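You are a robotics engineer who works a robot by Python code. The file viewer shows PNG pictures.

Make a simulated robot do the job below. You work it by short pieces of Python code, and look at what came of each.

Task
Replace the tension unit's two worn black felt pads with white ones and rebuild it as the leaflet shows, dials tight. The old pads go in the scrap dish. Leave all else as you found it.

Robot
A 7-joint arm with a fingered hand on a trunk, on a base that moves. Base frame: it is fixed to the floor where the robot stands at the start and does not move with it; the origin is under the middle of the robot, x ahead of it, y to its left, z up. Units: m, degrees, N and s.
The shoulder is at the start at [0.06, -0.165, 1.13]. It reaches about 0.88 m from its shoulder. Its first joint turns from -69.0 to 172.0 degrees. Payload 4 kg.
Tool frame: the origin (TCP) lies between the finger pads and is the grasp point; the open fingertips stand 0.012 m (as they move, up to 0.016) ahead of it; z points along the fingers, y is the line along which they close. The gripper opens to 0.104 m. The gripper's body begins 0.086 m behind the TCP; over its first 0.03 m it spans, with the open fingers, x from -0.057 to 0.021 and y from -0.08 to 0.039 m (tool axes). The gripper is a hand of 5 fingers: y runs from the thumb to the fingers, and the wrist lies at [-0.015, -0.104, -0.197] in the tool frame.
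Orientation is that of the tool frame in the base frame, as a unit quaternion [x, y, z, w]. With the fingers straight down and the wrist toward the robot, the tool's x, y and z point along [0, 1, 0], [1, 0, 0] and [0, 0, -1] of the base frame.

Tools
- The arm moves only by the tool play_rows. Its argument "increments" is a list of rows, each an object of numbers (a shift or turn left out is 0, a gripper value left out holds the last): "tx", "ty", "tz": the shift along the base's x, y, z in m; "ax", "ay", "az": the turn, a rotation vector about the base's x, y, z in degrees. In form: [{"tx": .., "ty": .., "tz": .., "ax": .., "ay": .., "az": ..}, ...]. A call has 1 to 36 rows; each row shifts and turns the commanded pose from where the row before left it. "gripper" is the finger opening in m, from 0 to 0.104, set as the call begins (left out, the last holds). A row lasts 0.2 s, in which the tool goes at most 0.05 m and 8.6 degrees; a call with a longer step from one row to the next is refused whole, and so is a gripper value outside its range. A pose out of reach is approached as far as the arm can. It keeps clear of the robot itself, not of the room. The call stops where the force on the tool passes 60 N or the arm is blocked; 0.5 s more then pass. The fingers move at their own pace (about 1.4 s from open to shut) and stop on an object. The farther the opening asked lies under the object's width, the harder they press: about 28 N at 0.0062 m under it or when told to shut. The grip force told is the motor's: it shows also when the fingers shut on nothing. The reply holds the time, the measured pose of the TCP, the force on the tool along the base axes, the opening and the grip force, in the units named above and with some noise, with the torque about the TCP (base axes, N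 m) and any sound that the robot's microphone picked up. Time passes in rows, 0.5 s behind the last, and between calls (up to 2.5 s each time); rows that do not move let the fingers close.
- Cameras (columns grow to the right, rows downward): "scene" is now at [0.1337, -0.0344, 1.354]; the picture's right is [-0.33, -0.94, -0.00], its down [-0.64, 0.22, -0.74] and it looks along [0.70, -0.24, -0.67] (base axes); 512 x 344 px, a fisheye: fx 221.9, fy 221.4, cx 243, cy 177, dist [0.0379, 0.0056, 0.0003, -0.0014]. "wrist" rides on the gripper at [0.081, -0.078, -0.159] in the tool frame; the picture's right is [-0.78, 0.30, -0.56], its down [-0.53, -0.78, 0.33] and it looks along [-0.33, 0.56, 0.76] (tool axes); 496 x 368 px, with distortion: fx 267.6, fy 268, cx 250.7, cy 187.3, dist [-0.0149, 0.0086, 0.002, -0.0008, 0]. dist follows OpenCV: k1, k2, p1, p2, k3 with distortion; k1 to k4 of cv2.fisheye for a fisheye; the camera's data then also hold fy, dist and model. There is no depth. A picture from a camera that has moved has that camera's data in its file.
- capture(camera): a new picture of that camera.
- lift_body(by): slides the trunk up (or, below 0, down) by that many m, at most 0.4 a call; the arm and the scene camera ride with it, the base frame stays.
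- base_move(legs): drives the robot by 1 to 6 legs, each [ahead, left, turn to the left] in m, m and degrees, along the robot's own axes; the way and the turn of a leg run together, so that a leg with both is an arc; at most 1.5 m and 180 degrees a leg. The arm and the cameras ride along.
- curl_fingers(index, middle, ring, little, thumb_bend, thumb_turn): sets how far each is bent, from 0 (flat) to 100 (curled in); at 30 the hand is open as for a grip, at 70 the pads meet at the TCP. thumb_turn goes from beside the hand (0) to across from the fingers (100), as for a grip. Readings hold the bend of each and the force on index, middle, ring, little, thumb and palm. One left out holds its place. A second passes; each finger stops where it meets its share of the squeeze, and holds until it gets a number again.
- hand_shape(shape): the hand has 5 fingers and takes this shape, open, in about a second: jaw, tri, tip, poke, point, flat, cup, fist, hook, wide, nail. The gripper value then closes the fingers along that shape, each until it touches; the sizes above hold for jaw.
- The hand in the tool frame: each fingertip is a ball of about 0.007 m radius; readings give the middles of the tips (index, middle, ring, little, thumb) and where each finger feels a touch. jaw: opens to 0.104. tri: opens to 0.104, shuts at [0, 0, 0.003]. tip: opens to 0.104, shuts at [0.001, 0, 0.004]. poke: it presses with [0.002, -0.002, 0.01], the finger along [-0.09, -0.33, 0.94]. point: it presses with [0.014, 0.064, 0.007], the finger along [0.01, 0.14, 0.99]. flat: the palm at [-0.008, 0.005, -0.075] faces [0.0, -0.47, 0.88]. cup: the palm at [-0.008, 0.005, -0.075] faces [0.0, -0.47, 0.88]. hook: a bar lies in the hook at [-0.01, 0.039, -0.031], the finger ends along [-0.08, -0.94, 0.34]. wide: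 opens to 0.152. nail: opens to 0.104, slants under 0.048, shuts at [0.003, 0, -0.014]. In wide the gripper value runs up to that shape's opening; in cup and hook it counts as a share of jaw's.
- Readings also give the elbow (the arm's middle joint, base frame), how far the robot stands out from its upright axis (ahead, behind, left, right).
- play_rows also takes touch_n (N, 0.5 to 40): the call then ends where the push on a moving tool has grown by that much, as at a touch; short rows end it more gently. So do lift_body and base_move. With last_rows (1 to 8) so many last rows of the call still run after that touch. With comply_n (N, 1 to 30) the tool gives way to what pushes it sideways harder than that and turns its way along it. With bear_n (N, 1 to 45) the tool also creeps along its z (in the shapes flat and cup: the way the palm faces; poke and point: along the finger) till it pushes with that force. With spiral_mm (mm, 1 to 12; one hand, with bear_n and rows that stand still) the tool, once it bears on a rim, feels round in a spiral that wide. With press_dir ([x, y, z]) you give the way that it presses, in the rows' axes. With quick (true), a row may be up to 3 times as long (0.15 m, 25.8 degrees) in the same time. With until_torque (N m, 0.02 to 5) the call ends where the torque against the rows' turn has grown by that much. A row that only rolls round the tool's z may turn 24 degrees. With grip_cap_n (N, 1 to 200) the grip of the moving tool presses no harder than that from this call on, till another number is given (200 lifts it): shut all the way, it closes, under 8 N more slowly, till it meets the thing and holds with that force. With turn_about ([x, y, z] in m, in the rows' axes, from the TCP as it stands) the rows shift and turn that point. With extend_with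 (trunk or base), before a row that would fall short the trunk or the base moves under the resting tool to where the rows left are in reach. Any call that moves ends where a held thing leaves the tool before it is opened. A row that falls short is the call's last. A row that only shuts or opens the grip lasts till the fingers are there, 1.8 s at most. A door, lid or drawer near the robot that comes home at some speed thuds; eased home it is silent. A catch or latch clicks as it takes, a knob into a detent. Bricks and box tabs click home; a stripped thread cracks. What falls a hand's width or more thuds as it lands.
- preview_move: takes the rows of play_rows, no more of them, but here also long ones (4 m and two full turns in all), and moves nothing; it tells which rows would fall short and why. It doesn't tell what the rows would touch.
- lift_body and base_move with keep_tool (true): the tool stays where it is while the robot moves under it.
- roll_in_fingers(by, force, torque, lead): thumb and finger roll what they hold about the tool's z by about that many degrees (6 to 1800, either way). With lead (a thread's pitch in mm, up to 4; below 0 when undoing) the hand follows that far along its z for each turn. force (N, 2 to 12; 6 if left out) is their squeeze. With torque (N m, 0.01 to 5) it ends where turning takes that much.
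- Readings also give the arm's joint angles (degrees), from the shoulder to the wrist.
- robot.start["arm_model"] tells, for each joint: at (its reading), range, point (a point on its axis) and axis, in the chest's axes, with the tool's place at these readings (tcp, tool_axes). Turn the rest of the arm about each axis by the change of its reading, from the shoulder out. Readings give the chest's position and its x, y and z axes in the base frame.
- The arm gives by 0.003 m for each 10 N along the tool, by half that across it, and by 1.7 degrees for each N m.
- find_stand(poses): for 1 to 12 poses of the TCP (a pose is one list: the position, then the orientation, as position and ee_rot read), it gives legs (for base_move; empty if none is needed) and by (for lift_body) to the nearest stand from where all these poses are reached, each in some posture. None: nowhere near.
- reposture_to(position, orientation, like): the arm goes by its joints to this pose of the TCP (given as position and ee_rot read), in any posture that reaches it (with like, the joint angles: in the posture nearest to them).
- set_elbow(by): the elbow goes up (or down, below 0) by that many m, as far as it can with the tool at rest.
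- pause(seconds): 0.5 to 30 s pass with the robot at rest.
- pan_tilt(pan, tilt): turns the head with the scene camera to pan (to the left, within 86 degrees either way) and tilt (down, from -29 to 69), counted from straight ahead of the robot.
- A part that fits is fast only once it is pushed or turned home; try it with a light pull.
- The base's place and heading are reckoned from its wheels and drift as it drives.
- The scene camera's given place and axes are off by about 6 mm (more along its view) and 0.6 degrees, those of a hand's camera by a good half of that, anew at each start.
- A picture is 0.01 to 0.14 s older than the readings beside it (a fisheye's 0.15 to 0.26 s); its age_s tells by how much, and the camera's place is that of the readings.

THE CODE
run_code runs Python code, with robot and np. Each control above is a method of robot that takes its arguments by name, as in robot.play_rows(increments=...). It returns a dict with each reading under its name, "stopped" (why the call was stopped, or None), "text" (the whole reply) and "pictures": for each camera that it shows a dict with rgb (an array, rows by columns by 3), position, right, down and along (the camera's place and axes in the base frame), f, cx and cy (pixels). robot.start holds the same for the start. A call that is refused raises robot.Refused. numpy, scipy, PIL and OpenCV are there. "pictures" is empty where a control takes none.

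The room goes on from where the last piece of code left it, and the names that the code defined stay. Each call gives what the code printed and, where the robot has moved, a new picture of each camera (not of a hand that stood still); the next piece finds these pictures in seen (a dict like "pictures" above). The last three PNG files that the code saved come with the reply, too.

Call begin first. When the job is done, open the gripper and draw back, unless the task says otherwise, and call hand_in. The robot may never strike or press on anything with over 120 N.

Request:
begin()

```text
The code runs in /workdir/runs/start0.
time_s: 0.0
position: [0.2948, -0.404, 1.1656]
ee_rot: [0.707, 0.708, 0.0, 0.0]
contact_force: [-0.2, -0.2, 0.3]
torque: [0.0, -0.02, -0.01]
width: 0.1037
grip_force: 0.1
shape: jaw
bend: [30.0, 30.0, 30.0, 30.0, 30.0, 97.0]
finger forces: [0.1, 0.1, 0.1, 0.0, 0.0, 0.1]
fingertips: [[0.0058, 0.0584, 0.0026], [-0.0107, 0.0583, 0.0039], [-0.0272, 0.0594, -0.0004], [-0.043, 0.0575, -0.0192], [0.0002, -0.0592, 0.0024]]
joint angles: [-16.0, 79.6, 78.8, 119.9, 97.4, -115.1, 21.7]
elbow: [0.0519, -0.5019, 1.0889]
trunk travel left (down, up): [-0.625, 0.285]
robot x, y, heading: [-0.0021, 0.0021, 0.1]
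stands out: [0.37, 0.24, 0.24, 0.57]
chest position: [0.0003, -0.0049, 1.1307]
chest axes: [[1.0, 0.0, -0.0006], [0.0, 1.0, 0.004], [0.0006, -0.004, 1.0]]
head pan, tilt: [-19.2, 42.2]
at 0 s; pictures: scene, wrist
```

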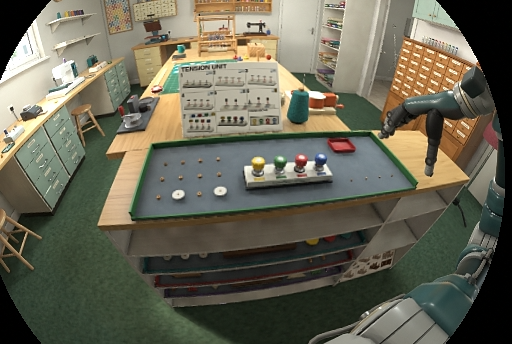

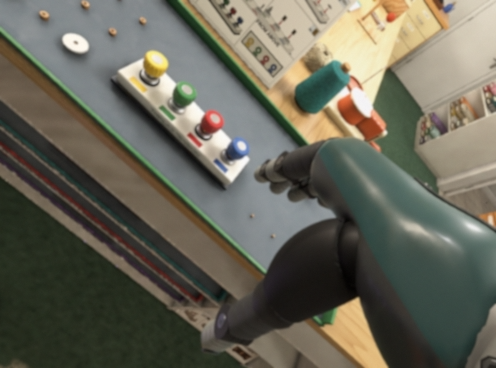

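```python
from PIL import Image
import cv2, json
print(robot.start.keys())
print(robot.start['arm_model'])
for k,p in robot.start['pictures'].items():
    print(k,{a:(b if a!='rgb' else b.shape) for a,b in p.items()})
def save(im,name,box=None,s=3):
    a=im['rgb'] if isinstance(im,dict) else im
    I=Image.fromarray(np.asarray(a).astype(np.uint8))
    if box: I=I.crop(box)
    I=I.resize((int(I.width*s),int(I.height*s)),Image.BICUBIC)
    I.save(name)
save(robot.start['pictures']['scene'],'a.png',(120,50,430,230),4)
save(robot.start['pictures']['wrist'],'b.png',None,2)
```

```text
dict_keys(['stopped', 'text', 'time_s', 'position', 'ee_rot', 'contact_force', 'torque', 'width', 'grip_force', 'shape', 'bend', 'finger forces', 'fingertips', 'joint angles', 'elbow', 'trunk travel left (down, up)', 'robot x, y, heading', 'stands out', 'chest position', 'chest axes', 'head pan, tilt', 'pictures', 'arm_model'])
{'at': [-15.99, 79.61, 78.83, 119.88, 97.37, -115.11, 21.66], 'range': [[-66.0, 170.0], [-23.0, 147.0], [-147.0, 147.0], [2.0, 144.0], [-164.0, 164.0], [-115.0, 115.0], [-172.0, 172.0]], 'point': [[0.0593, -0.0905, 0.0003], [0.0593, -0.1605, 0.0006], [0.0542, -0.2609, -0.0167], [0.0515, -0.4986, -0.0395], [0.0977, -0.4826, 0.0526], [0.1883, -0.4086, 0.2362], [0.2214, -0.4089, 0.1923]], 'axis': [[0.0, -1.0, 0.004], [-0.9615, 0.0011, 0.2748], [-0.0495, -0.9843, -0.1694], [-0.8909, -0.0331, 0.453], [0.4161, 0.34, 0.8433], [0.2947, -0.9278, 0.2287], [0.6023, -0.0055, -0.7982]], 'slides': [False, False, False, False, False, False, False], 'tcp': [0.2928, -0.3949, 0.0389], 'tool_axes': [[0.0, 1.0, -0.0069], [1.0, 0.0, 0.0006], [0.0006, -0.0069, -1.0]]}
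scene {'position': array([ 0.1337, -0.0344,  1.354 ]), 'right': array([-0.3293, -0.9442, -0.0036]), 'down': array([-0.6353,  0.2244, -0.7389]), 'along': array([ 0.6985, -0.2411, -0.6738]), 'f': 221.9, 'cx': 243.0, 'cy': 177.0, 'fy': 221.4, 'dist': array([ 0.0379,  0.0056,  0.0003, -0.0014]), 'model': 'fisheye', 'age_s': 0.183, 'rgb': (344, 512, 3)}
wrist {'position': array([ 0.2166, -0.3241,  1.3238]), 'right': array([ 0.295 , -0.7779,  0.5549]), 'down': array([-0.7776, -0.5329, -0.3336]), 'along': array([ 0.5552, -0.333 , -0.7622]), 'f': 267.6, 'cx': 250.7, 'cy': 187.3, 'fy': 268.0, 'dist': array([-0.0149,  0.0086,  0.002 , -0.0008,  0.    ]), 'model': 'radial', 'age_s': 0.042, 'rgb': (368, 496, 3)}
at 0 s; pictures: a.png, b.png
```

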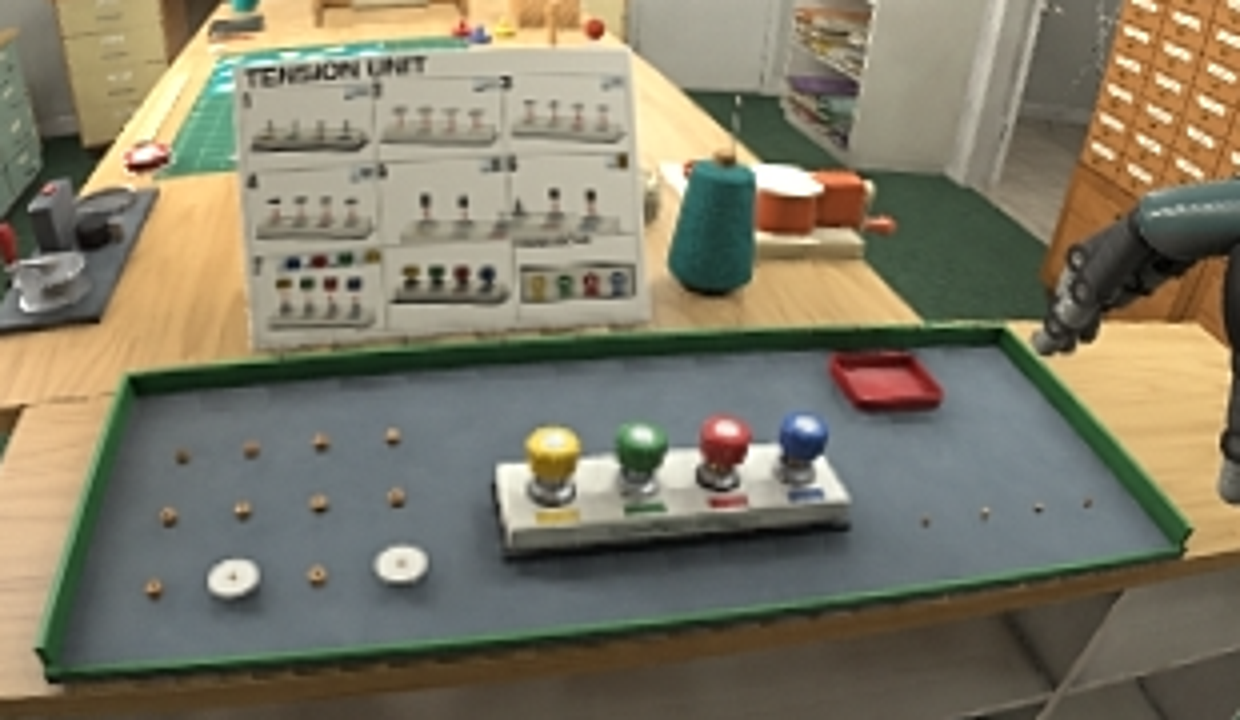

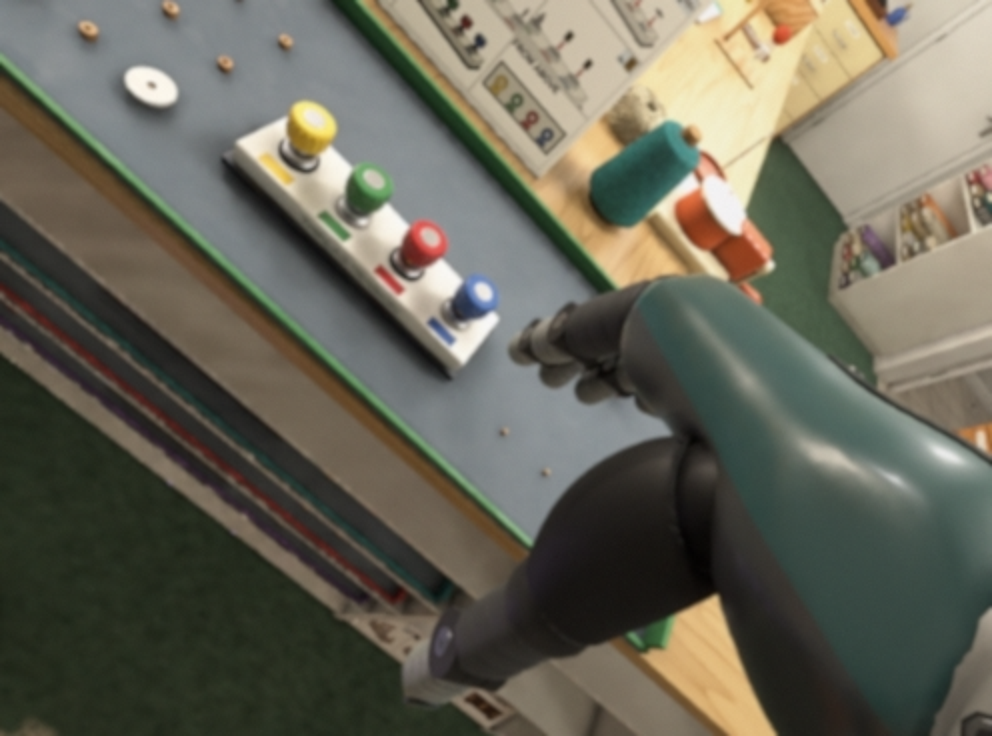

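```python
from scipy.spatial.transform import Rotation as Rot
def Kof(p): return np.array([[p['f'],0,p['cx']],[0,p.get('fy',p['f']),p['cy']],[0,0,1.]])
def Rof(p): return np.array([p['right'],p['down'],p['along']]).T
def ray(p,u,v):
    pt=np.array([[[u,v]]],float)
    if p['model']=='fisheye': q=cv2.fisheye.undistortPoints(pt,Kof(p),np.array(p['dist'],float))[0,0]
    else: q=cv2.undistortPoints(pt,Kof(p),np.array(p['dist'],float))[0,0]
    d=Rof(p)@np.array([q[0],q[1],1]); return np.array(p['position']),d/np.linalg.norm(d)
def proj(p,X):
    X=np.atleast_2d(np.array(X,float)); c=(X-p['position'])@Rof(p)
    if p['model']=='fisheye': o=cv2.fisheye.projectPoints(c.reshape(-1,1,3),np.zeros(3),np.zeros(3),Kof(p),np.array(p['dist'],float))[0]
    else: o=cv2.projectPoints(c.reshape(-1,1,3),np.zeros(3),np.zeros(3),Kof(p),np.array(p['dist'],float))[0]
    return o.reshape(-1,2)
def onz(p,u,v,z):
    o,d=ray(p,u,v); return o+d*(z-o[2])/d[2]
def tri(obs):
    A=np.zeros((3,3));b=np.zeros(3);rs=[]
    for p,u,v in obs:
        o,d=ray(p,u,v);M=np.eye(3)-np.outer(d,d);A+=M;b+=M@o;rs.append((o,M))
    X=np.linalg.solve(A,b)
    return X,[round(float(np.linalg.norm(M@(X-o))),4) for o,M in rs]
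np.set_printoptions(precision=4,suppress=True,linewidth=150)
S0=robot.start['pictures']['scene'];W0=robot.start['pictures']['wrist']
def sc(u,v): return (120+(u+.5)/4-.5,50+(v+.5)/4-.5)
def wr(u,v): return ((u+.5)/2-.5,(v+.5)/2-.5)
for n,a,b in [('yel',(554,441),(313,119)),('grn',(642,437),(373,181)),('red',(726,430),(428,239)),('blu',(804,426),(483,292)),('pad',(401,564),(150,86)),('peg',(396,497),(226,64)),('peg',(393,436),(285,41)),('pin1',(925,522),(504,432)),('pin2',(985,513),(546,471)),('cone',(725,157),(692,134)),('leafBR',(652,322),(538,176))]:
    print(n,*tri([(S0,*sc(*a)),(W0,*wr(*b))]))
```

```text
yel [ 0.5839 -0.2354  0.9698] [0.0011, 0.0011]
grn [ 0.5751 -0.3012  0.9632] [0.0012, 0.0012]
red [ 0.5634 -0.3672  0.9604] [0.0026, 0.0026]
blu [ 0.5575 -0.4374  0.9528] [0.002, 0.002]
pad [ 0.5649 -0.1146  0.9049] [0.0015, 0.0015]
peg [ 0.6483 -0.1315  0.8946] [0.0006, 0.0006]
peg [ 0.7245 -0.1485  0.8959] [0.0, 0.0]
pin1 [ 0.491  -0.5471  0.8717] [0.0046, 0.0046]
pin2 [ 0.4769 -0.6087  0.875 ] [0.0051, 0.0051]
cone [ 0.9479 -0.5912  1.0233] [0.0026, 0.0026]
leafBR [ 0.853  -0.462   0.8798] [0.0022, 0.0022]
at 0 s; pictures: none, as the robot has not moved
```

```python
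for n,a in [('FL',(48,680)),('FR',(1185,555)),('BL',(130,392)),('BR',(1003,345)),('dish',(885,385)),('leafBL',(255,350)),('leafBR',(652,322)),('p',(153,589)),('p',(1088,503)),('tabF',(0,700)),('tabF2',(1240,545))]:
    print(n,onz(S0,*sc(*a),0.885))
print(robot.start['text'])
r=robot.pan_tilt(pan=-19,tilt=25)
save(r['pictures']['scene'],'a.png',(150,70,350,260),5)
```

```text
FL [0.5563 0.1496 0.885 ]
FR [ 0.357  -0.7648  0.885 ]
BL [0.9013 0.0783 0.885 ]
BR [ 0.6895 -0.839   0.885 ]
dish [ 0.6643 -0.6322  0.885 ]
leafBL [ 0.9289 -0.0528  0.885 ]
leafBR [ 0.8412 -0.4559  0.885 ]
p [0.6212 0.0666 0.885 ]
p [ 0.448  -0.7153  0.885 ]
tabF [0.5481 0.1865 0.885 ]
tabF2 [ 0.3397 -0.8467  0.885 ]
time_s: 0.0
position: [0.2948, -0.404, 1.1656]
ee_rot: [0.707, 0.708, 0.0, 0.0]
contact_force: [-0.2, -0.2, 0.3]
torque: [0.0, -0.02, -0.01]
width: 0.1037
grip_force: 0.1
shape: jaw
bend: [30.0, 30.0, 30.0, 30.0, 30.0, 97.0]
finger forces: [0.1, 0.1, 0.1, 0.0, 0.0, 0.1]
fingertips: [[0.0058, 0.0584, 0.0026], [-0.0107, 0.0583, 0.0039], [-0.0272, 0.0594, -0.0004], [-0.043, 0.0575, -0.0192], [0.0002, -0.0592, 0.0024]]
joint angles: [-16.0, 79.6, 78.8, 119.9, 97.4, -115.1, 21.7]
elbow: [0.0519, -0.5019, 1.0889]
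trunk travel left (down, up): [-0.625, 0.285]
robot x, y, heading: [-0.0021, 0.0021, 0.1]
stands out: [0.37, 0.24, 0.24, 0.57]
chest position: [0.0003, -0.0049, 1.1307]
chest axes: [[1.0, 0.0, -0.0006], [0.0, 1.0, 0.004], [0.0006, -0.004, 1.0]]
head pan, tilt: [-19.2, 42.2]
Traceback (most recent call last):
  File "code3", line 6, in <module>
    save(r['pictures']['scene'],'a.png',(150,70,350,260),5)
         ~~~~~~~~~~~~~^^^^^^^^^
KeyError: 'scene'
at 1 s; pictures: scene, wrist
```

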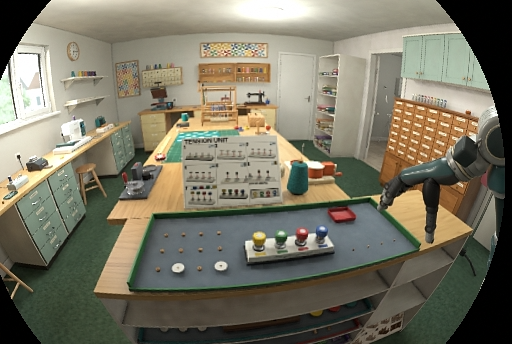

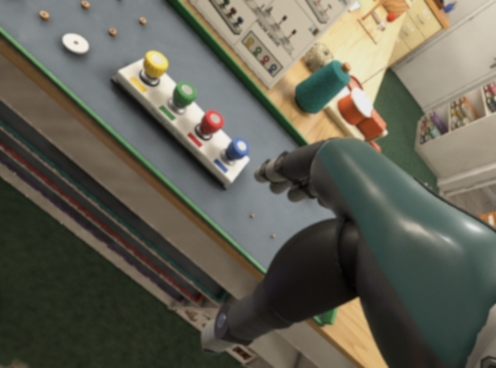

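```python
ST={'r':r}
def cur():
    return np.array(ST['r']['position']),Rot.from_quat(ST['r']['ee_rot'])
def brief(r):
    print('t',r['time_s'],'pos',r['position'],'q',r['ee_rot'],'F',r['contact_force'],'T',r['torque'],'w',r['width'],'g',r['grip_force'],'stop',r['stopped'])
def do(name,quiet=False,**kw):
    r=getattr(robot,name)(**kw)
    if 'position' in r: ST['r']=r
    if not quiet: brief(r)
    return r
def mkrows(p0,R0,p1,R1,step=0.03,ang=6.0,nmin=1):
    dp=np.array(p1)-p0; rv=np.degrees((R1*R0.inv()).as_rotvec())
    n=int(max(nmin,np.ceil(np.linalg.norm(dp)/step),np.ceil(np.linalg.norm(rv)/ang)))
    return [dict(tx=float(dp[0]/n),ty=float(dp[1]/n),tz=float(dp[2]/n),ax=float(rv[0]/n),ay=float(rv[1]/n),az=float(rv[2]/n)) for i in range(n)]
def prev(p1,R1):
    p0,R0=cur(); return robot.preview_move(increments=mkrows(p0,R0,p1,R1,0.045,8))['text']
RD=Rot.from_matrix(np.array([[0,1,0],[1,0,0],[0,0,-1.]]).T)
def Rz(a): return Rot.from_euler('z',a,degrees=True)
def Ry(a): return Rot.from_euler('y',a,degrees=True)
def Rx(a): return Rot.from_euler('x',a,degrees=True)
Rc_t=RD.inv().as_matrix()@Rof(W0); pc_t=np.array([0.081,-0.078,-0.159])
Rt0=Rot.from_quat(robot.start['ee_rot'])
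Rc_t=Rt0.inv().as_matrix()@Rof(W0); pc_t=Rt0.inv().apply(W0['position']-np.array(robot.start['position']))
print(Rc_t,pc_t)
def fakecam(p,R):
    M=R.as_matrix()@Rc_t; c=dict(W0); c.update(position=np.array(p)+R.apply(pc_t),right=M[:,0],down=M[:,1],along=M[:,2]); return c
for n,a in [('TL',(232,58)),('TR',(630,45))]:
    o,d=ray(S0,*sc(*a)); print(n,[o+d*t for t in (0.8,0.85,0.9,0.95)])
R1=Rz(-12)*Ry(-35)*RD
for p in ([0.66,-0.36,1.10],[0.62,-0.38,1.12]):
    c=fakecam(p,R1); print(c['position'],c['along']); print(proj(c,[[0.93,-0.05,0.885],[0.845,-0.46,0.885],[1.0,-0.07,1.15],[0.92,-0.48,1.15]])); print(prev(p,R1))
```

```text
[[-0.7783 -0.5318 -0.3338]
 [ 0.2939 -0.7784  0.5547]
 [-0.5549  0.3336  0.7622]] [ 0.08   -0.0781 -0.1582]
TL [array([ 0.9147, -0.0735,  1.1851]), array([ 0.9635, -0.0759,  1.1746]), array([ 1.0123, -0.0784,  1.164 ]), array([ 1.0611, -0.0808,  1.1535])]
TR [array([ 0.8256, -0.3977,  1.1831]), array([ 0.8689, -0.4205,  1.1725]), array([ 0.9121, -0.4432,  1.1618]), array([ 0.9554, -0.4659,  1.1511])]
[ 0.5253 -0.2496  1.1848] [ 0.8027 -0.5119 -0.3062]
[[-118.9144  110.4883]
 [ 188.515   264.2105]
 [  10.8627  -89.979 ]
 [ 284.4035  131.8487]]
every row is in reach
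fingertips at the last pose, as now bent (base frame): [[0.708, -0.363, 1.131], [0.706, -0.38, 1.131], [0.7, -0.396, 1.134], [0.685, -0.408, 1.149], [0.613, -0.349, 1.065]]
[ 0.4853 -0.2696  1.2048] [ 0.8027 -0.5119 -0.3062]
[[-117.6657  104.2482]
 [ 171.7479  250.8848]
 [   1.2342  -79.3138]
 [ 261.609   126.0589]]
every row is in reach
fingertips at the last pose, as now bent (base frame): [[0.668, -0.383, 1.151], [0.665, -0.4, 1.151], [0.66, -0.417, 1.154], [0.644, -0.429, 1.169], [0.572, -0.369, 1.085]]
at 1 s; pictures: scene, wrist
```

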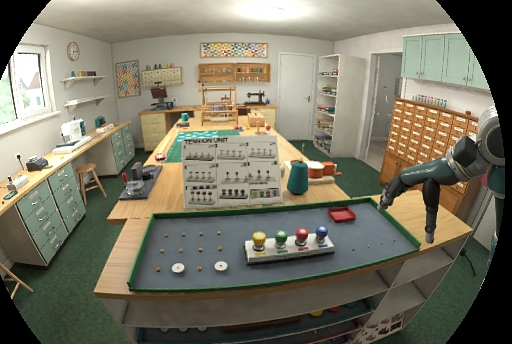

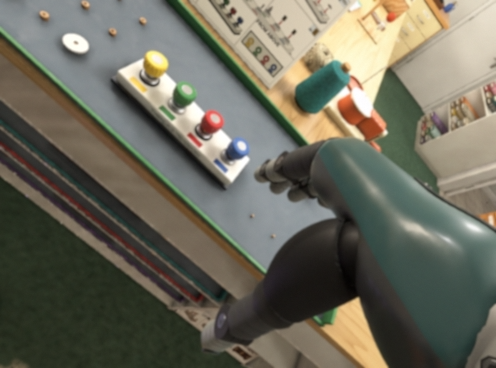

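```python
def goto(p1,R1=None,step=0.03,ang=6.0,quiet=False,nmin=1,**kw):
    p0,R0=cur()
    if R1 is None: R1=ST.get('R',R0)
    ST['R']=R1
    rows=mkrows(p0,R0,p1,R1,step,ang,nmin)
    while rows:
        r=do('play_rows',quiet=True,increments=rows[:36],**kw); rows=rows[36:]
        if r['stopped']: break
    if not quiet: brief(r)
    return r
r=do('base_move',legs=[[0,0,-12],[0.05,0,0]])
print(r['text'])
R1=Rz(8)*Ry(-35)*RD
p=[0.70,-0.36,1.10]
c=fakecam(p,R1); print(c['position'],c['along']); print(proj(c,[[0.93,-0.05,0.885],[0.845,-0.46,0.885],[1.0,-0.07,1.15],[0.92,-0.48,1.15]])); print(prev(p,R1))
```

```text
t 3.4 pos [0.2534, -0.4663, 1.1651] q [0.776, 0.631, 0.0, -0.002] F [0.0, 0.1, 1.3] T [0.02, 0.01, 0.0] w 0.1035 g 0.1 stop None
time_s: 3.4
position: [0.2534, -0.4663, 1.1651]
ee_rot: [0.776, 0.631, 0.0, -0.002]
contact_force: [0.0, 0.1, 1.3]
torque: [0.02, 0.01, 0.0]
width: 0.1035
grip_force: 0.1
shape: jaw
bend: [30.0, 30.0, 30.0, 30.0, 30.0, 97.0]
finger forces: [0.1, 0.1, 0.1, 0.0, 0.1, 0.1]
fingertips: [[0.0058, 0.0584, 0.0026], [-0.0107, 0.0583, 0.0039], [-0.0272, 0.0594, -0.0004], [-0.043, 0.0575, -0.0192], [0.0002, -0.0592, 0.0024]]
joint angles: [-16.0, 79.6, 78.8, 119.8, 97.4, -115.1, 21.7]
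elbow: [-0.0052, -0.516, 1.0885]
trunk travel left (down, up): [-0.625, 0.285]
robot x, y, heading: [0.0479, -0.0105, -11.7]
stands out: [0.371, 0.24, 0.24, 0.57]
chest position: [0.0472, -0.0149, 1.1299]
chest axes: [[0.9788, -0.2049, -0.001], [0.2049, 0.9788, 0.004], [0.0002, -0.0041, 1.0]]
head pan, tilt: [-19.0, 24.9]
[ 0.5357 -0.3023  1.1848] [ 0.9294 -0.2065 -0.3062]
[[  7.139  136.7076]
 [215.7214 314.078 ]
 [123.6096  -2.754 ]
 [336.0461 179.6017]]
every row is in reach
fingertips at the last pose, as now bent (base frame): [[0.747, -0.345, 1.132], [0.75, -0.362, 1.132], [0.751, -0.379, 1.135], [0.74, -0.396, 1.15], [0.652, -0.365, 1.066]]
at 3 s; pictures: scene, wrist
```

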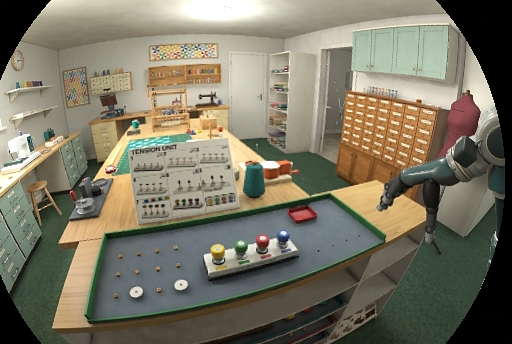

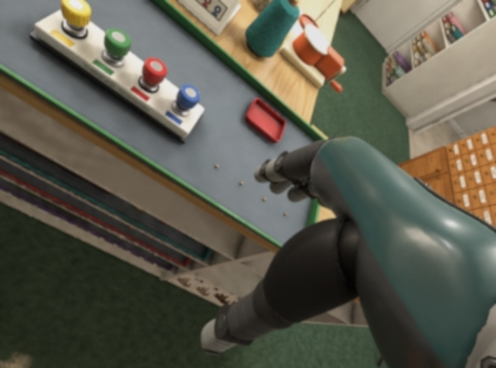

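```python
do('pan_tilt',pan=-15,tilt=40)
R1=Rz(8)*Ry(-35)*RD
r=goto([0.72,-0.36,1.10],R1)
print(r['joint angles'],r['elbow'])
def cap(n='wrist'):
    return robot.capture(camera=n)['pictures'][n]
Wa=cap()
save(Wa,'a.png',None,2.5)
```

```text
t 4.5 pos [0.2532, -0.4663, 1.1653] q [0.776, 0.631, 0.0, -0.002] F [0.1, 0.3, -1.0] T [0.03, 0.0, -0.02] w 0.1035 g 0.0 stop None
t 9.3 pos [0.7198, -0.3571, 1.101] q [0.626, 0.72, 0.226, 0.196] F [0.4, 0.5, -0.3] T [0.01, 0.0, -0.01] w 0.1035 g 0.1 stop None
[-56.6, 129.5, 52.9, 87.9, 67.8, -12.9, 45.3] [0.2172, -0.4732, 1.2458]
at 9 s; pictures: scene, wrist, a.png
```

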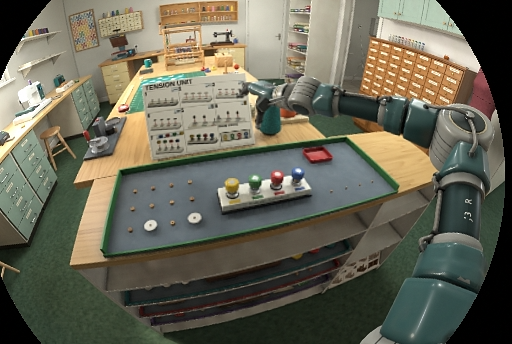

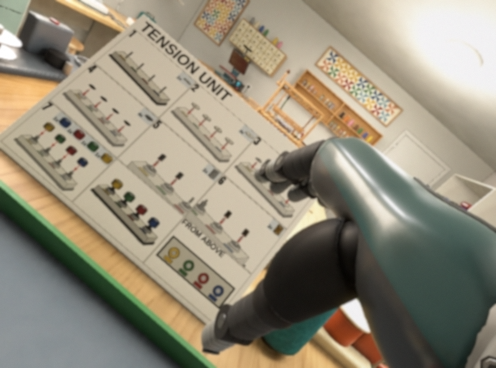

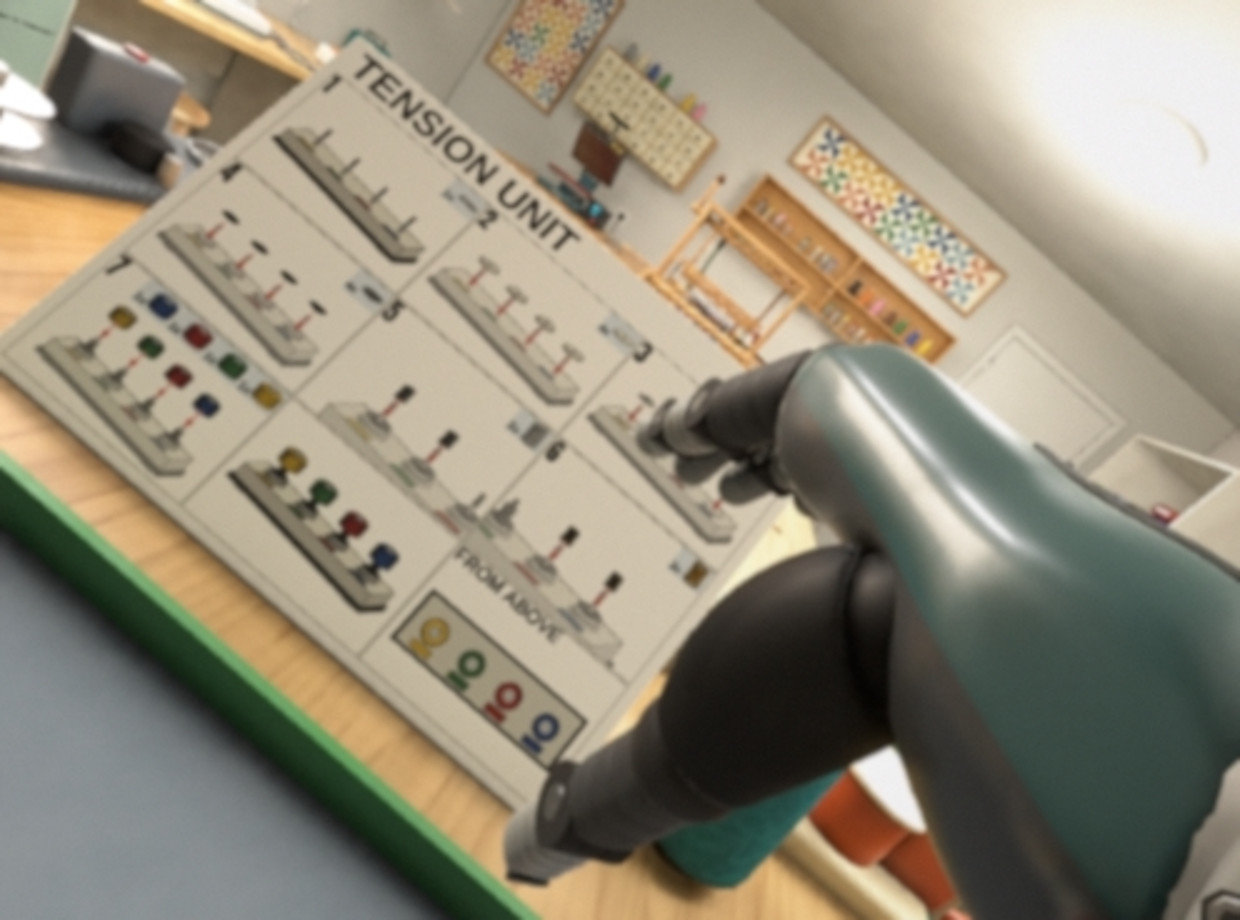

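```python
def u25(u,v,s=2.5): return ((u+.5)/s-.5,(v+.5)/s-.5)
Sa=seen['scene']
print('TL',*tri([(S0,*sc(232,58)),(Wa,*u25(360,37))]))
print('BL',*tri([(S0,*sc(255,350)),(Wa,*u25(-15,355))]))
print('yel',*tri([(S0,*sc(540,288)),(Wa,*u25(435,632)),(W0,*wr(497,82))]))
print('blu',*tri([(S0,*sc(618,281)),(Wa,*u25(545,728)),(W0,*wr(547,134))]))
print('T',*tri([(S0,*sc(422,66)),(Wa,*u25(563,240))]))
print('7',*tri([(S0,*sc(258,268)),(Wa,*u25(118,266))]))
print('3',*tri([(S0,*sc(507,83)),(Wa,*u25(641,351))]))
save(Sa,'a.png',(130,60,300,170),6)
```

```text
TL [ 1.0716 -0.0807  1.1487] [0.0026, 0.0026]
BL [ 0.9218 -0.0527  0.8889] [0.0003, 0.0003]
yel [ 0.8915 -0.3478  0.92  ] [0.0022, 0.0015, 0.0024]
blu [ 0.8812 -0.436   0.9173] [0.0031, 0.0041, 0.0037]
T [ 1.0176 -0.2666  1.1314] [0.0025, 0.0025]
7 [ 0.9616 -0.0712  0.9607] [0.0008, 0.0008]
3 [ 0.9961 -0.3499  1.1102] [0.0026, 0.0026]
at 9 s; pictures: a.png
```

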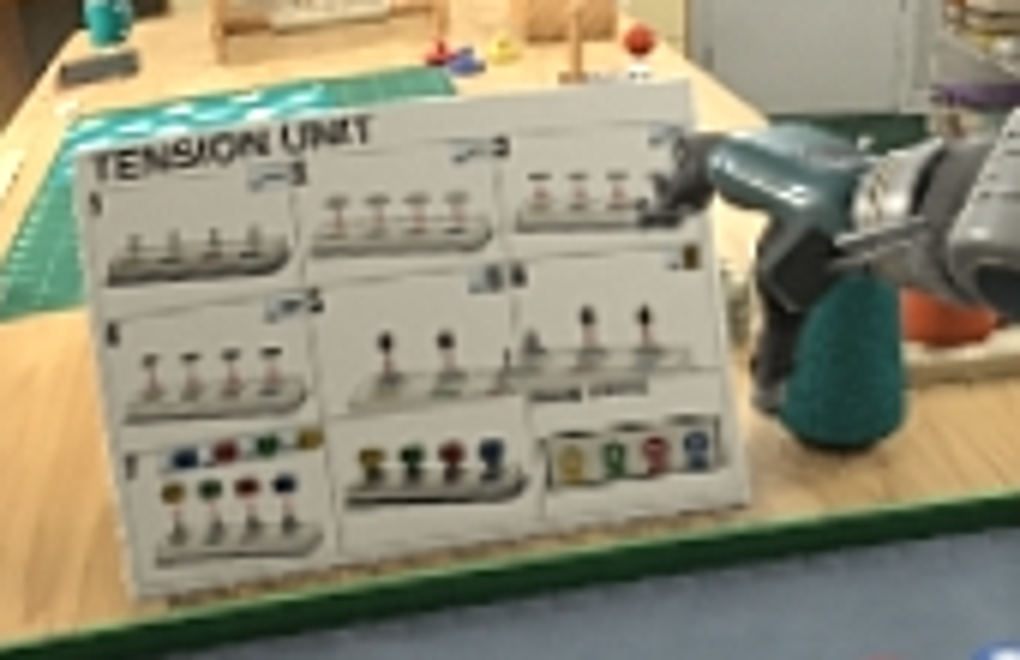

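```python
P=np.array([[1.0716,-0.0807,1.1487],[0.9218,-0.0527,0.8889],[0.8915,-0.3478,0.92],[0.8812,-0.436,0.9173],[1.0176,-0.2666,1.1314],[0.9616,-0.0712,0.9607],[0.9961,-0.3499,1.1102]])
Lc=P.mean(0); Ln=np.linalg.svd(P-Lc)[2][2]; Ln*=np.sign(Ln[0]); print(Ln,(P-Lc)@Ln)
Lr=np.cross(Ln,[0,0,1]);Lr/=np.linalg.norm(Lr); Lu=np.cross(Lr,Ln); print(Lr,Lu)
L0=P[1]-Ln*((P[1]-Lc)@Ln)
def rect(p,O,ex,ey,w,h,res):
    a,b=np.meshgrid(np.arange(0,w,res),np.arange(0,h,res))
    X=O+a[...,None]*ex+b[...,None]*ey
    uv=proj(p,X.reshape(-1,3)).reshape(a.shape+(2,)).astype(np.float32)
    return cv2.remap(np.asarray(p['rgb']),uv[...,0],uv[...,1],cv2.INTER_CUBIC)
im=rect(Wa,L0+Lu*0.32-Lr*0.01,Lr,-Lu,0.45,0.33,0.0004); save(im,'a.png',None,1)
hand=np.array([[x,y,z] for x in(-0.058,0.028) for y in (-0.052,0.041) for z in (-0.129,-0.012)])
def viewpose(a,b,R,px=(165,120),margin=0.04):
    c=fakecam([0,0,0],R); o,d=ray(c,*px)
    T=L0+Lr*a+Lu*b
    ext=(R.apply(hand)@Ln).max()-o@Ln
    t=(ext+margin)/(d@Ln)
    return T-d*t-o,t,np.degrees(np.arccos(d@Ln))
for yaw,pit in[(-20,-15),(-10,-20),(-30,-10),(-20,-25),(0,-25)]:
    R=Rz(yaw)*Ry(pit)*RD
    for a,b in[(0.21,0.22),(0.21,0.14)]:
        p,t,an=viewpose(a,b,R); print(yaw,pit,p,round(t,3),round(an),prev(p,R)[:150].replace('\n',' '))
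print(ST['r']['stands out'])
```

```text
[ 0.8642 -0.1455 -0.4816] [ 0.0059 -0.0025 -0.0008  0.0045 -0.0054 -0.     -0.0017]
[-0.166  -0.9861  0.    ] [ 0.4749 -0.08    0.8764]
-20 -15 [ 0.908  -0.3426  1.0819] 0.22 11 would fall short: row 3, 4, 5 (row 3: joint 1, 2 at its end (1 is at the shoulder); short by 0.029 m and 5.0 degrees; no clear posture reaches the las
-20 -15 [ 0.87   -0.3362  1.0118] 0.22 11 would fall short: row 3, 4, 5 (row 3: joint 1, 2 at its end (1 is at the shoulder); short by 0.016 m and 3.0 degrees; another posture of the arm reach
-10 -20 [ 0.9137 -0.3557  1.0814] 0.229 4 would fall short: row 3, 4, 5 (row 3: joint 1, 2 at its end (1 is at the shoulder); short by 0.026 m and 3.0 degrees; no clear posture reaches the las
-10 -20 [ 0.8757 -0.3493  1.0112] 0.229 4 would fall short: row 3, 4, 5 (row 3: joint 1, 2 at its end (1 is at the shoulder); short by 0.012 m and 2.0 degrees; another posture of the arm reach
-30 -10 [ 0.9035 -0.3295  1.0817] 0.213 19 would fall short: row 3, 4, 5, 6 (row 3: joint 1, 2 at its end (1 is at the shoulder); short by 0.014 m and 3.0 degrees; no clear posture reaches the 
-30 -10 [ 0.8655 -0.3231  1.0116] 0.213 19 would fall short: row 3, 4, 5, 6 (row 3: joint 1, 2 at its end (1 is at the shoulder); short by 0.004 m and 1.0 degrees; no clear posture reaches the 
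-20 -25 [ 0.9097 -0.3432  1.0712] 0.219 7 would fall short: row 3, 4, 5 (row 3: joint 1, 2 at its end (1 is at the shoulder); short by 0.024 m and 4.0 degrees; no clear posture reaches the las
-20 -25 [ 0.8717 -0.3368  1.0011] 0.219 7 would fall short: row 3, 4, 5 (row 3: joint 1, 2 at its end (1 is at the shoulder); short by 0.012 m and 2.0 degrees; another posture of the arm reach
0 -25 [ 0.9088 -0.3694  1.086 ] 0.251 11 would fall short: row 3, 4, 5 (row 3: joint 1, 2 at its end (1 is at the shoulder); short by 0.019 m and 1.0 degrees; no clear posture reaches the las
0 -25 [ 0.8708 -0.363   1.0159] 0.251 11 would fall short: row 3, 4 (row 3: joint 1, 2 at its end (1 is at the shoulder); short by 0.03 m and 2.0 degrees; another posture of the arm reaches t
[0.796, 0.24, 0.24, 0.499]
at 9 s; pictures: scene, wrist, a.png
```

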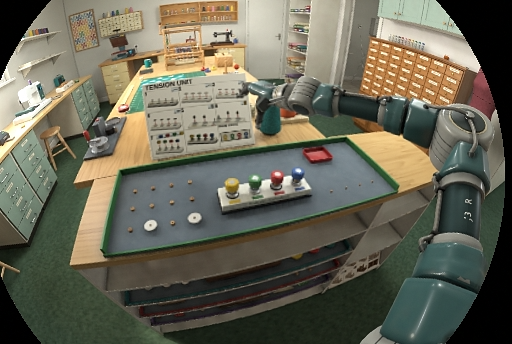

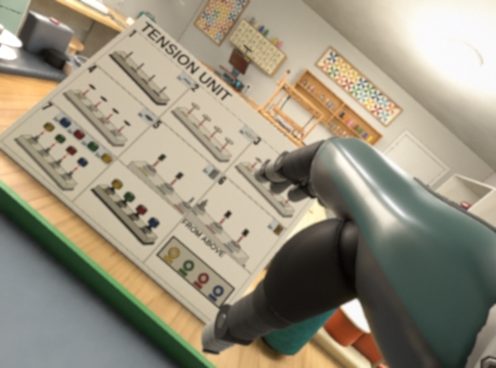

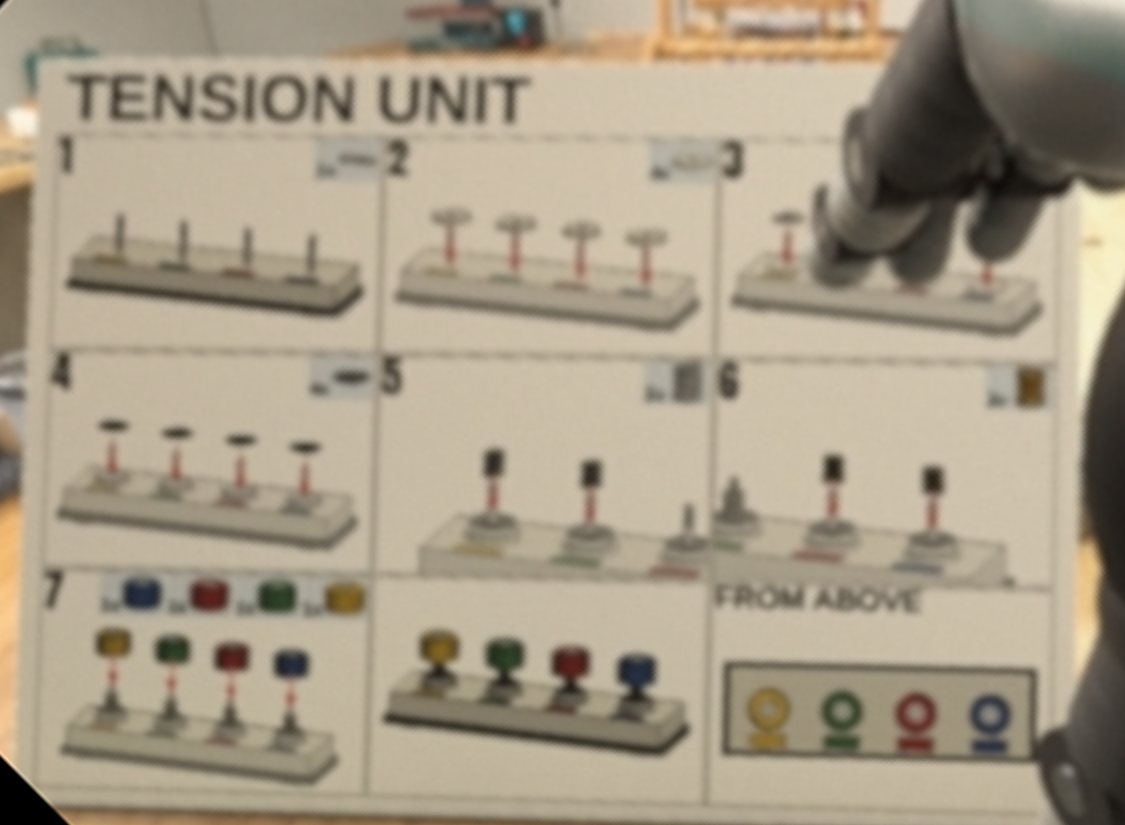

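```python
from scipy.optimize import least_squares
AM=robot.start['arm_model']
qa=np.array(AM['at']);qr=np.array(AM['range']);PT=np.array(AM['point']);AX=np.array(AM['axis']);AX/=np.linalg.norm(AX,axis=1)[:,None]
Rt_m=Rot.from_matrix(np.array(AM['tool_axes']).T).as_matrix()
def rod(a,t):
    K=np.array([[0,-a[2],a[1]],[a[2],0,-a[0]],[-a[1],a[0],0]]);return np.eye(3)+np.sin(t)*K+(1-np.cos(t))*K@K
def fk(q):
    R=np.eye(3);t=np.zeros(3);pts=[]
    for i in range(7):
        pts.append(R@PT[i]+t)
        Ri=rod(AX[i],np.radians(q[i]-qa[i])); t=R@(PT[i]-Ri@PT[i])+t; R=R@Ri
    return R@np.array(AM['tcp'])+t,R@Rt_m,np.array(pts)
def chest(r=None):
    r=r or ST['r']; return np.array(r['chest position']),np.array(r['chest axes']).T
def ik(p,R,cp,cR,q0,w=0.002):
    pl=cR.T@(np.array(p)-cp);Rl=cR.T@R.as_matrix();mid=qr.mean(1);half=(qr[:,1]-qr[:,0])/2
    def f(q):
        a,b,_=fk(q); return np.r_[(a-pl)*10,Rot.from_matrix(b@Rl.T).as_rotvec()*2,w*5*((q-mid)/half)**3]
    s=least_squares(f,np.clip(q0,qr[:,0]+1,qr[:,1]-1),bounds=(qr[:,0],qr[:,1]),max_nfev=60)
    return s.x,np.linalg.norm(s.fun[:6]),np.min(np.minimum(s.x-qr[:,0],qr[:,1]-s.x))
cp,cR=chest(); a,b,_=fk(ST['r']['joint angles']); print(cR@a+cp,ST['r']['position'])
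U=np.array([np.cos(np.radians(12)),-np.sin(np.radians(12)),0]);V=np.array([-U[1],U[0],0])
work={'yel':[0.584,-0.235,0.93],'red':[0.563,-0.367,0.93],'pegFL':[0.62,0.066,0.89],'pegBL':[0.77,0.04,0.89],'pin4':[0.448,-0.715,0.9],'dish':[0.664,-0.632,0.92]}
qs=[np.array(robot.start['joint angles']),np.array([30,40,30,90,60,-30,20.])]
for dz in (0,0.15,0.25):
  for du in (0,0.1):
    print('dz',dz,'du',du)
    for n,p in work.items():
        best=min((ik(p,Rz(-12)*RD,cp+U*du+[0,0,dz],cR,q) for q in qs),key=lambda s:s[1]*1000-s[2])
        print('  ',n,best[0].round(0),round(best[1],3),round(best[2]))
```

```text
[ 0.7185 -0.3527  1.103 ] [0.7198, -0.3571, 1.101]
dz 0 du 0
   yel [ 75.  46. -71. 111.  50. -83.  62.] 0.0 32
   red [ 50.  54. -37. 107.  50. -83.  36.] 0.0 32
   pegFL [ 74.  -1. -79.  85.  36. -94.  80.] 0.0 21
   pegBL [ 81. -15. -78.  39.  43. -70.  57.] 0.0 8
   pin4 [ 40.  73. -25.  60.  85. -63. -24.] 0.0 52
   dish [ 80.  38. -43.  20.  64. -62. -26.] 0.0 18
dz 0 du 0.1
   yel [ 67.  52. -65. 131.  48. -93.  70.] 0.0 13
   red [-33. 117.  21. 128.  61. -46.  71.] 0.0 16
   pegFL [  36.  -17.  -53.  103.  -12. -115.   49.] 0.0 0
   pegBL [ 64.  -8. -62.  73.  20. -93.  62.] 0.001 15
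   pin4 [-12.  69.  35.  79.  79. -71. -23.] 0.0 44
   dish [ 56.  61. -37.  67.  69. -67.  -4.] 0.0 48
dz 0.15 du 0
   yel [ 46.  40. -59. 104.  29. -75.  56.] 0.0 40
   red [ 46.  57. -59. 101.  41. -59.  46.] 0.0 43
   pegFL [ 40.  -9. -59.  76.  -2. -84.  59.] 0.0 14
   pegBL [ 70. -23. -90.  17.  45. -49.  58.] 0.04 0
   pin4 [ 27.  54.   0.  49.  68. -59. -38.] 0.0 47
   dish [ 70.  31. -35.   7.  67. -44. -39.] 0.115 5
dz 0.15 du 0.1
   yel [ 28.  43. -48. 124.  19. -84.  57.] 0.0 20
   red [ 25.  67. -45. 121.  34. -62.  54.] 0.0 23
   pegFL [ 23. -10. -57.  93. -17. -94.  55.] 0.0 13
   pegBL [ 47. -11. -59.  62.   3. -77.  59.] 0.0 12
   pin4 [ -5.  56.  24.  70.  72. -61. -35.] 0.0 54
   dish [ 40.  52. -26.  58.  63. -54. -12.] 0.0 56
dz 0.25 du 0
   yel [ 40.  37. -65.  94.  20. -62.  59.] 0.0 50
   red [ 32.  49. -51.  90.  31. -51.  42.] 0.0 54
   pegFL [ 47.  -6. -81.  61.  10. -69.  78.] 0.0 17
   pegBL [ 60. -23. -90.  12.  34. -36.  64.] 0.323 0
   pin4 [ 37.  43.  11.  23.  59. -52. -61.] 0.0 21
   dish [ 60.  28. -18.   7.  58. -33. -44.] 0.368 5
dz 0.25 du 0.1
   yel [ 11.  34. -39. 113.   7. -72.  48.] 0.0 31
   red [ -2.  36. -12. 110.  21. -63.  24.] 0.0 34
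   pegFL [ 34.  -2. -79.  80.  -3. -82.  79.] 0.0 21
   pegBL [ 45. -15. -65.  44.   2. -61.  65.] 0.0 8
   pin4 [  4.  46.  22.  55.  67. -56. -49.] 0.0 53
   dish [ 38.  41. -18.  42.  60. -46. -27.] 0.0 40
at 9 s; pictures: none, as the robot has not moved
```

```python
do('lift_body',by=0.15)
do('base_move',legs=[[0.08,0,0]])
do('hand_shape',shape='fist')
R1=Rz(-15)*Ry(-20)*RD
cp,cR=chest()
q,e,m=ik([0.72,-0.34,1.15],R1,cp,cR,np.array([40,45,-45,100,30,-50,50.]));print(q,e,m)
r=do('reposture_to',position=[0.72,-0.34,1.15],orientation=list(R1.as_quat()),like=[float(x) for x in q]); ST['R']=R1
print(r['text'])
for a,b in[(0.1,0.22),(0.21,0.22),(0.33,0.22),(0.1,0.14),(0.21,0.14),(0.33,0.14)]:
    p,t,an=viewpose(a,b,R1); print(p,round(t,3),round(an),prev(p,R1)[:150].replace('\n',' '))
```

```text
t 11.8 pos [0.7212, -0.3577, 1.2508] q [0.627, 0.72, 0.226, 0.196] F [-0.1, 0.5, -0.2] T [-0.02, -0.03, 0.02] w 0.1035 g 0.0 stop None
t 13.4 pos [0.7999, -0.3737, 1.2498] q [0.625, 0.72, 0.227, 0.197] F [0.2, 1.2, -1.2] T [0.03, -0.04, 0.01] w 0.1035 g 0.1 stop None
t 15.0 pos [0.7976, -0.374, 1.2509] q [0.626, 0.719, 0.228, 0.197] F [-0.4, 0.0, 0.2] T [0.0, 0.01, 0.02] w 0.0 g 0.0 stop None
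[ 59.7763  46.7997 -45.8342 108.5355  32.0781 -77.6174  48.223 ] 0.00017942991925188608 35.464509260523585
t 19.7 pos [0.7194, -0.3388, 1.1494] q [0.781, 0.6, 0.105, 0.137] F [0.3, -0.9, -0.3] T [0.0, -0.02, 0.0] w 0.0 g 0.1 stop None
time_s: 19.7
position: [0.7194, -0.3388, 1.1494]
ee_rot: [0.781, 0.6, 0.105, 0.137]
contact_force: [0.3, -0.9, -0.3]
torque: [0.0, -0.02, 0.0]
width: 0.0
grip_force: 0.1
shape: fist
bend: [100.0, 100.0, 100.0, 100.0, 86.0, 84.0]
finger forces: [0.1, 0.0, 0.1, 0.0, 0.1, 0.0]
fingertips: [[0.0057, -0.005, -0.0583], [-0.0095, -0.0072, -0.0574], [-0.0241, -0.0101, -0.0633], [-0.0374, -0.0105, -0.0675], [0.0199, 0.0185, -0.0199]]
joint angles: [62.6, 47.9, -49.8, 108.4, 33.0, -76.6, 50.2]
elbow: [0.3124, -0.481, 1.1783]
trunk travel left (down, up): [-0.772, 0.138]
robot x, y, heading: [0.1265, -0.026, -11.9]
stands out: [0.668, 0.24, 0.24, 0.49]
chest position: [0.1268, -0.0304, 1.2783]
chest axes: [[0.9788, -0.2048, -0.0027], [0.2048, 0.9788, 0.0028], [0.0021, -0.0033, 1.0]]
head pan, tilt: [-15.0, 40.0]
[ 0.9293 -0.2407  1.0788] 0.224 4 every row is in reach fingertips at the last pose, as now bent (base frame): [[0.908, -0.23, 1.132], [0.902, -0.245, 1.131], [0.894, -0.257, 1.135], [
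[ 0.911  -0.3492  1.0788] 0.224 4 every row is in reach fingertips at the last pose, as now bent (base frame): [[0.889, -0.338, 1.132], [0.883, -0.353, 1.132], [0.875, -0.366, 1.135], 
[ 0.8911 -0.4676  1.0788] 0.224 4 every row is in reach fingertips at the last pose, as now bent (base frame): [[0.869, -0.457, 1.132], [0.863, -0.472, 1.131], [0.855, -0.484, 1.135], 
[ 0.8913 -0.2344  1.0087] 0.224 4 every row is in reach fingertips at the last pose, as now bent (base frame): [[0.869, -0.223, 1.062], [0.863, -0.238, 1.062], [0.855, -0.251, 1.065], 
[ 0.873  -0.3428  1.0087] 0.224 4 every row is in reach fingertips at the last pose, as now bent (base frame): [[0.851, -0.332, 1.062], [0.845, -0.347, 1.062], [0.837, -0.359, 1.065], 
[ 0.8531 -0.4612  1.0087] 0.224 4 every row is in reach fingertips at the last pose, as now bent (base frame): [[0.832, -0.45, 1.062], [0.826, -0.465, 1.062], [0.818, -0.478, 1.065], [
at 20 s; pictures: scene, wrist
```

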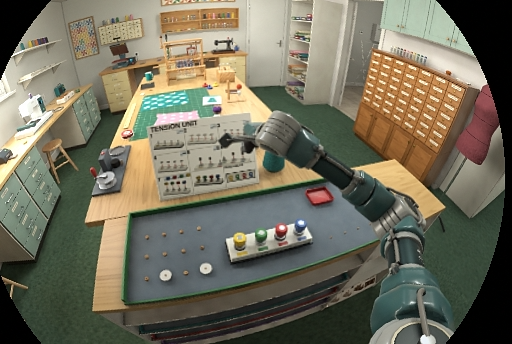

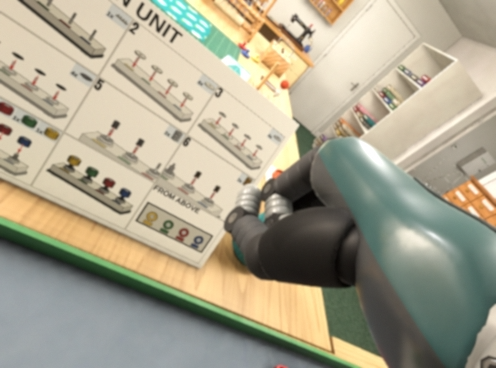

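```python
def capn(n=5,cam='wrist'):
    L=[cap(cam) for i in range(n)]
    p=dict(L[-1]); p['rgb']=np.mean([np.asarray(l['rgb'],np.float32) for l in L],0)
    for k in ('position','right','down','along'): p[k]=np.mean([l[k] for l in L],0)
    return p
def u8(a): return np.clip(a,0,255).astype(np.uint8)
LV={}
for i,(a,b) in enumerate([(0.33,0.22),(0.21,0.22),(0.09,0.18)]):
    p,t,an=viewpose(a,b,R1,margin=0.035)
    r=goto(p,R1,step=0.025)
    if r['stopped']: break
    LV[i]=capn(6)
    im=rect(LV[i],L0+Lr*(a-0.11)+Lu*(b+0.08),Lr,-Lu,0.22,0.19,0.0002); save(u8(im),'abc'[i]+'.png',None,1)
```

```text
t 22.1 pos [0.8965, -0.4695, 1.0778] q [0.781, 0.6, 0.106, 0.137] F [0.1, -0.6, -0.4] T [0.04, 0.02, 0.02] w 0.0 g 0.1 stop None
t 23.7 pos [0.9138, -0.3496, 1.0758] q [0.781, 0.6, 0.106, 0.137] F [0.0, -0.5, 0.3] T [0.02, -0.01, 0.04] w 0.0 g 0.1 stop None
t 25.5 pos [0.9167, -0.2293, 1.0392] q [0.782, 0.598, 0.107, 0.139] F [-0.8, -0.1, -0.6] T [0.02, 0.04, 0.01] w 0.0 g 0.1 stop None
at 25 s; pictures: scene, wrist, a.png, b.png, c.png
```

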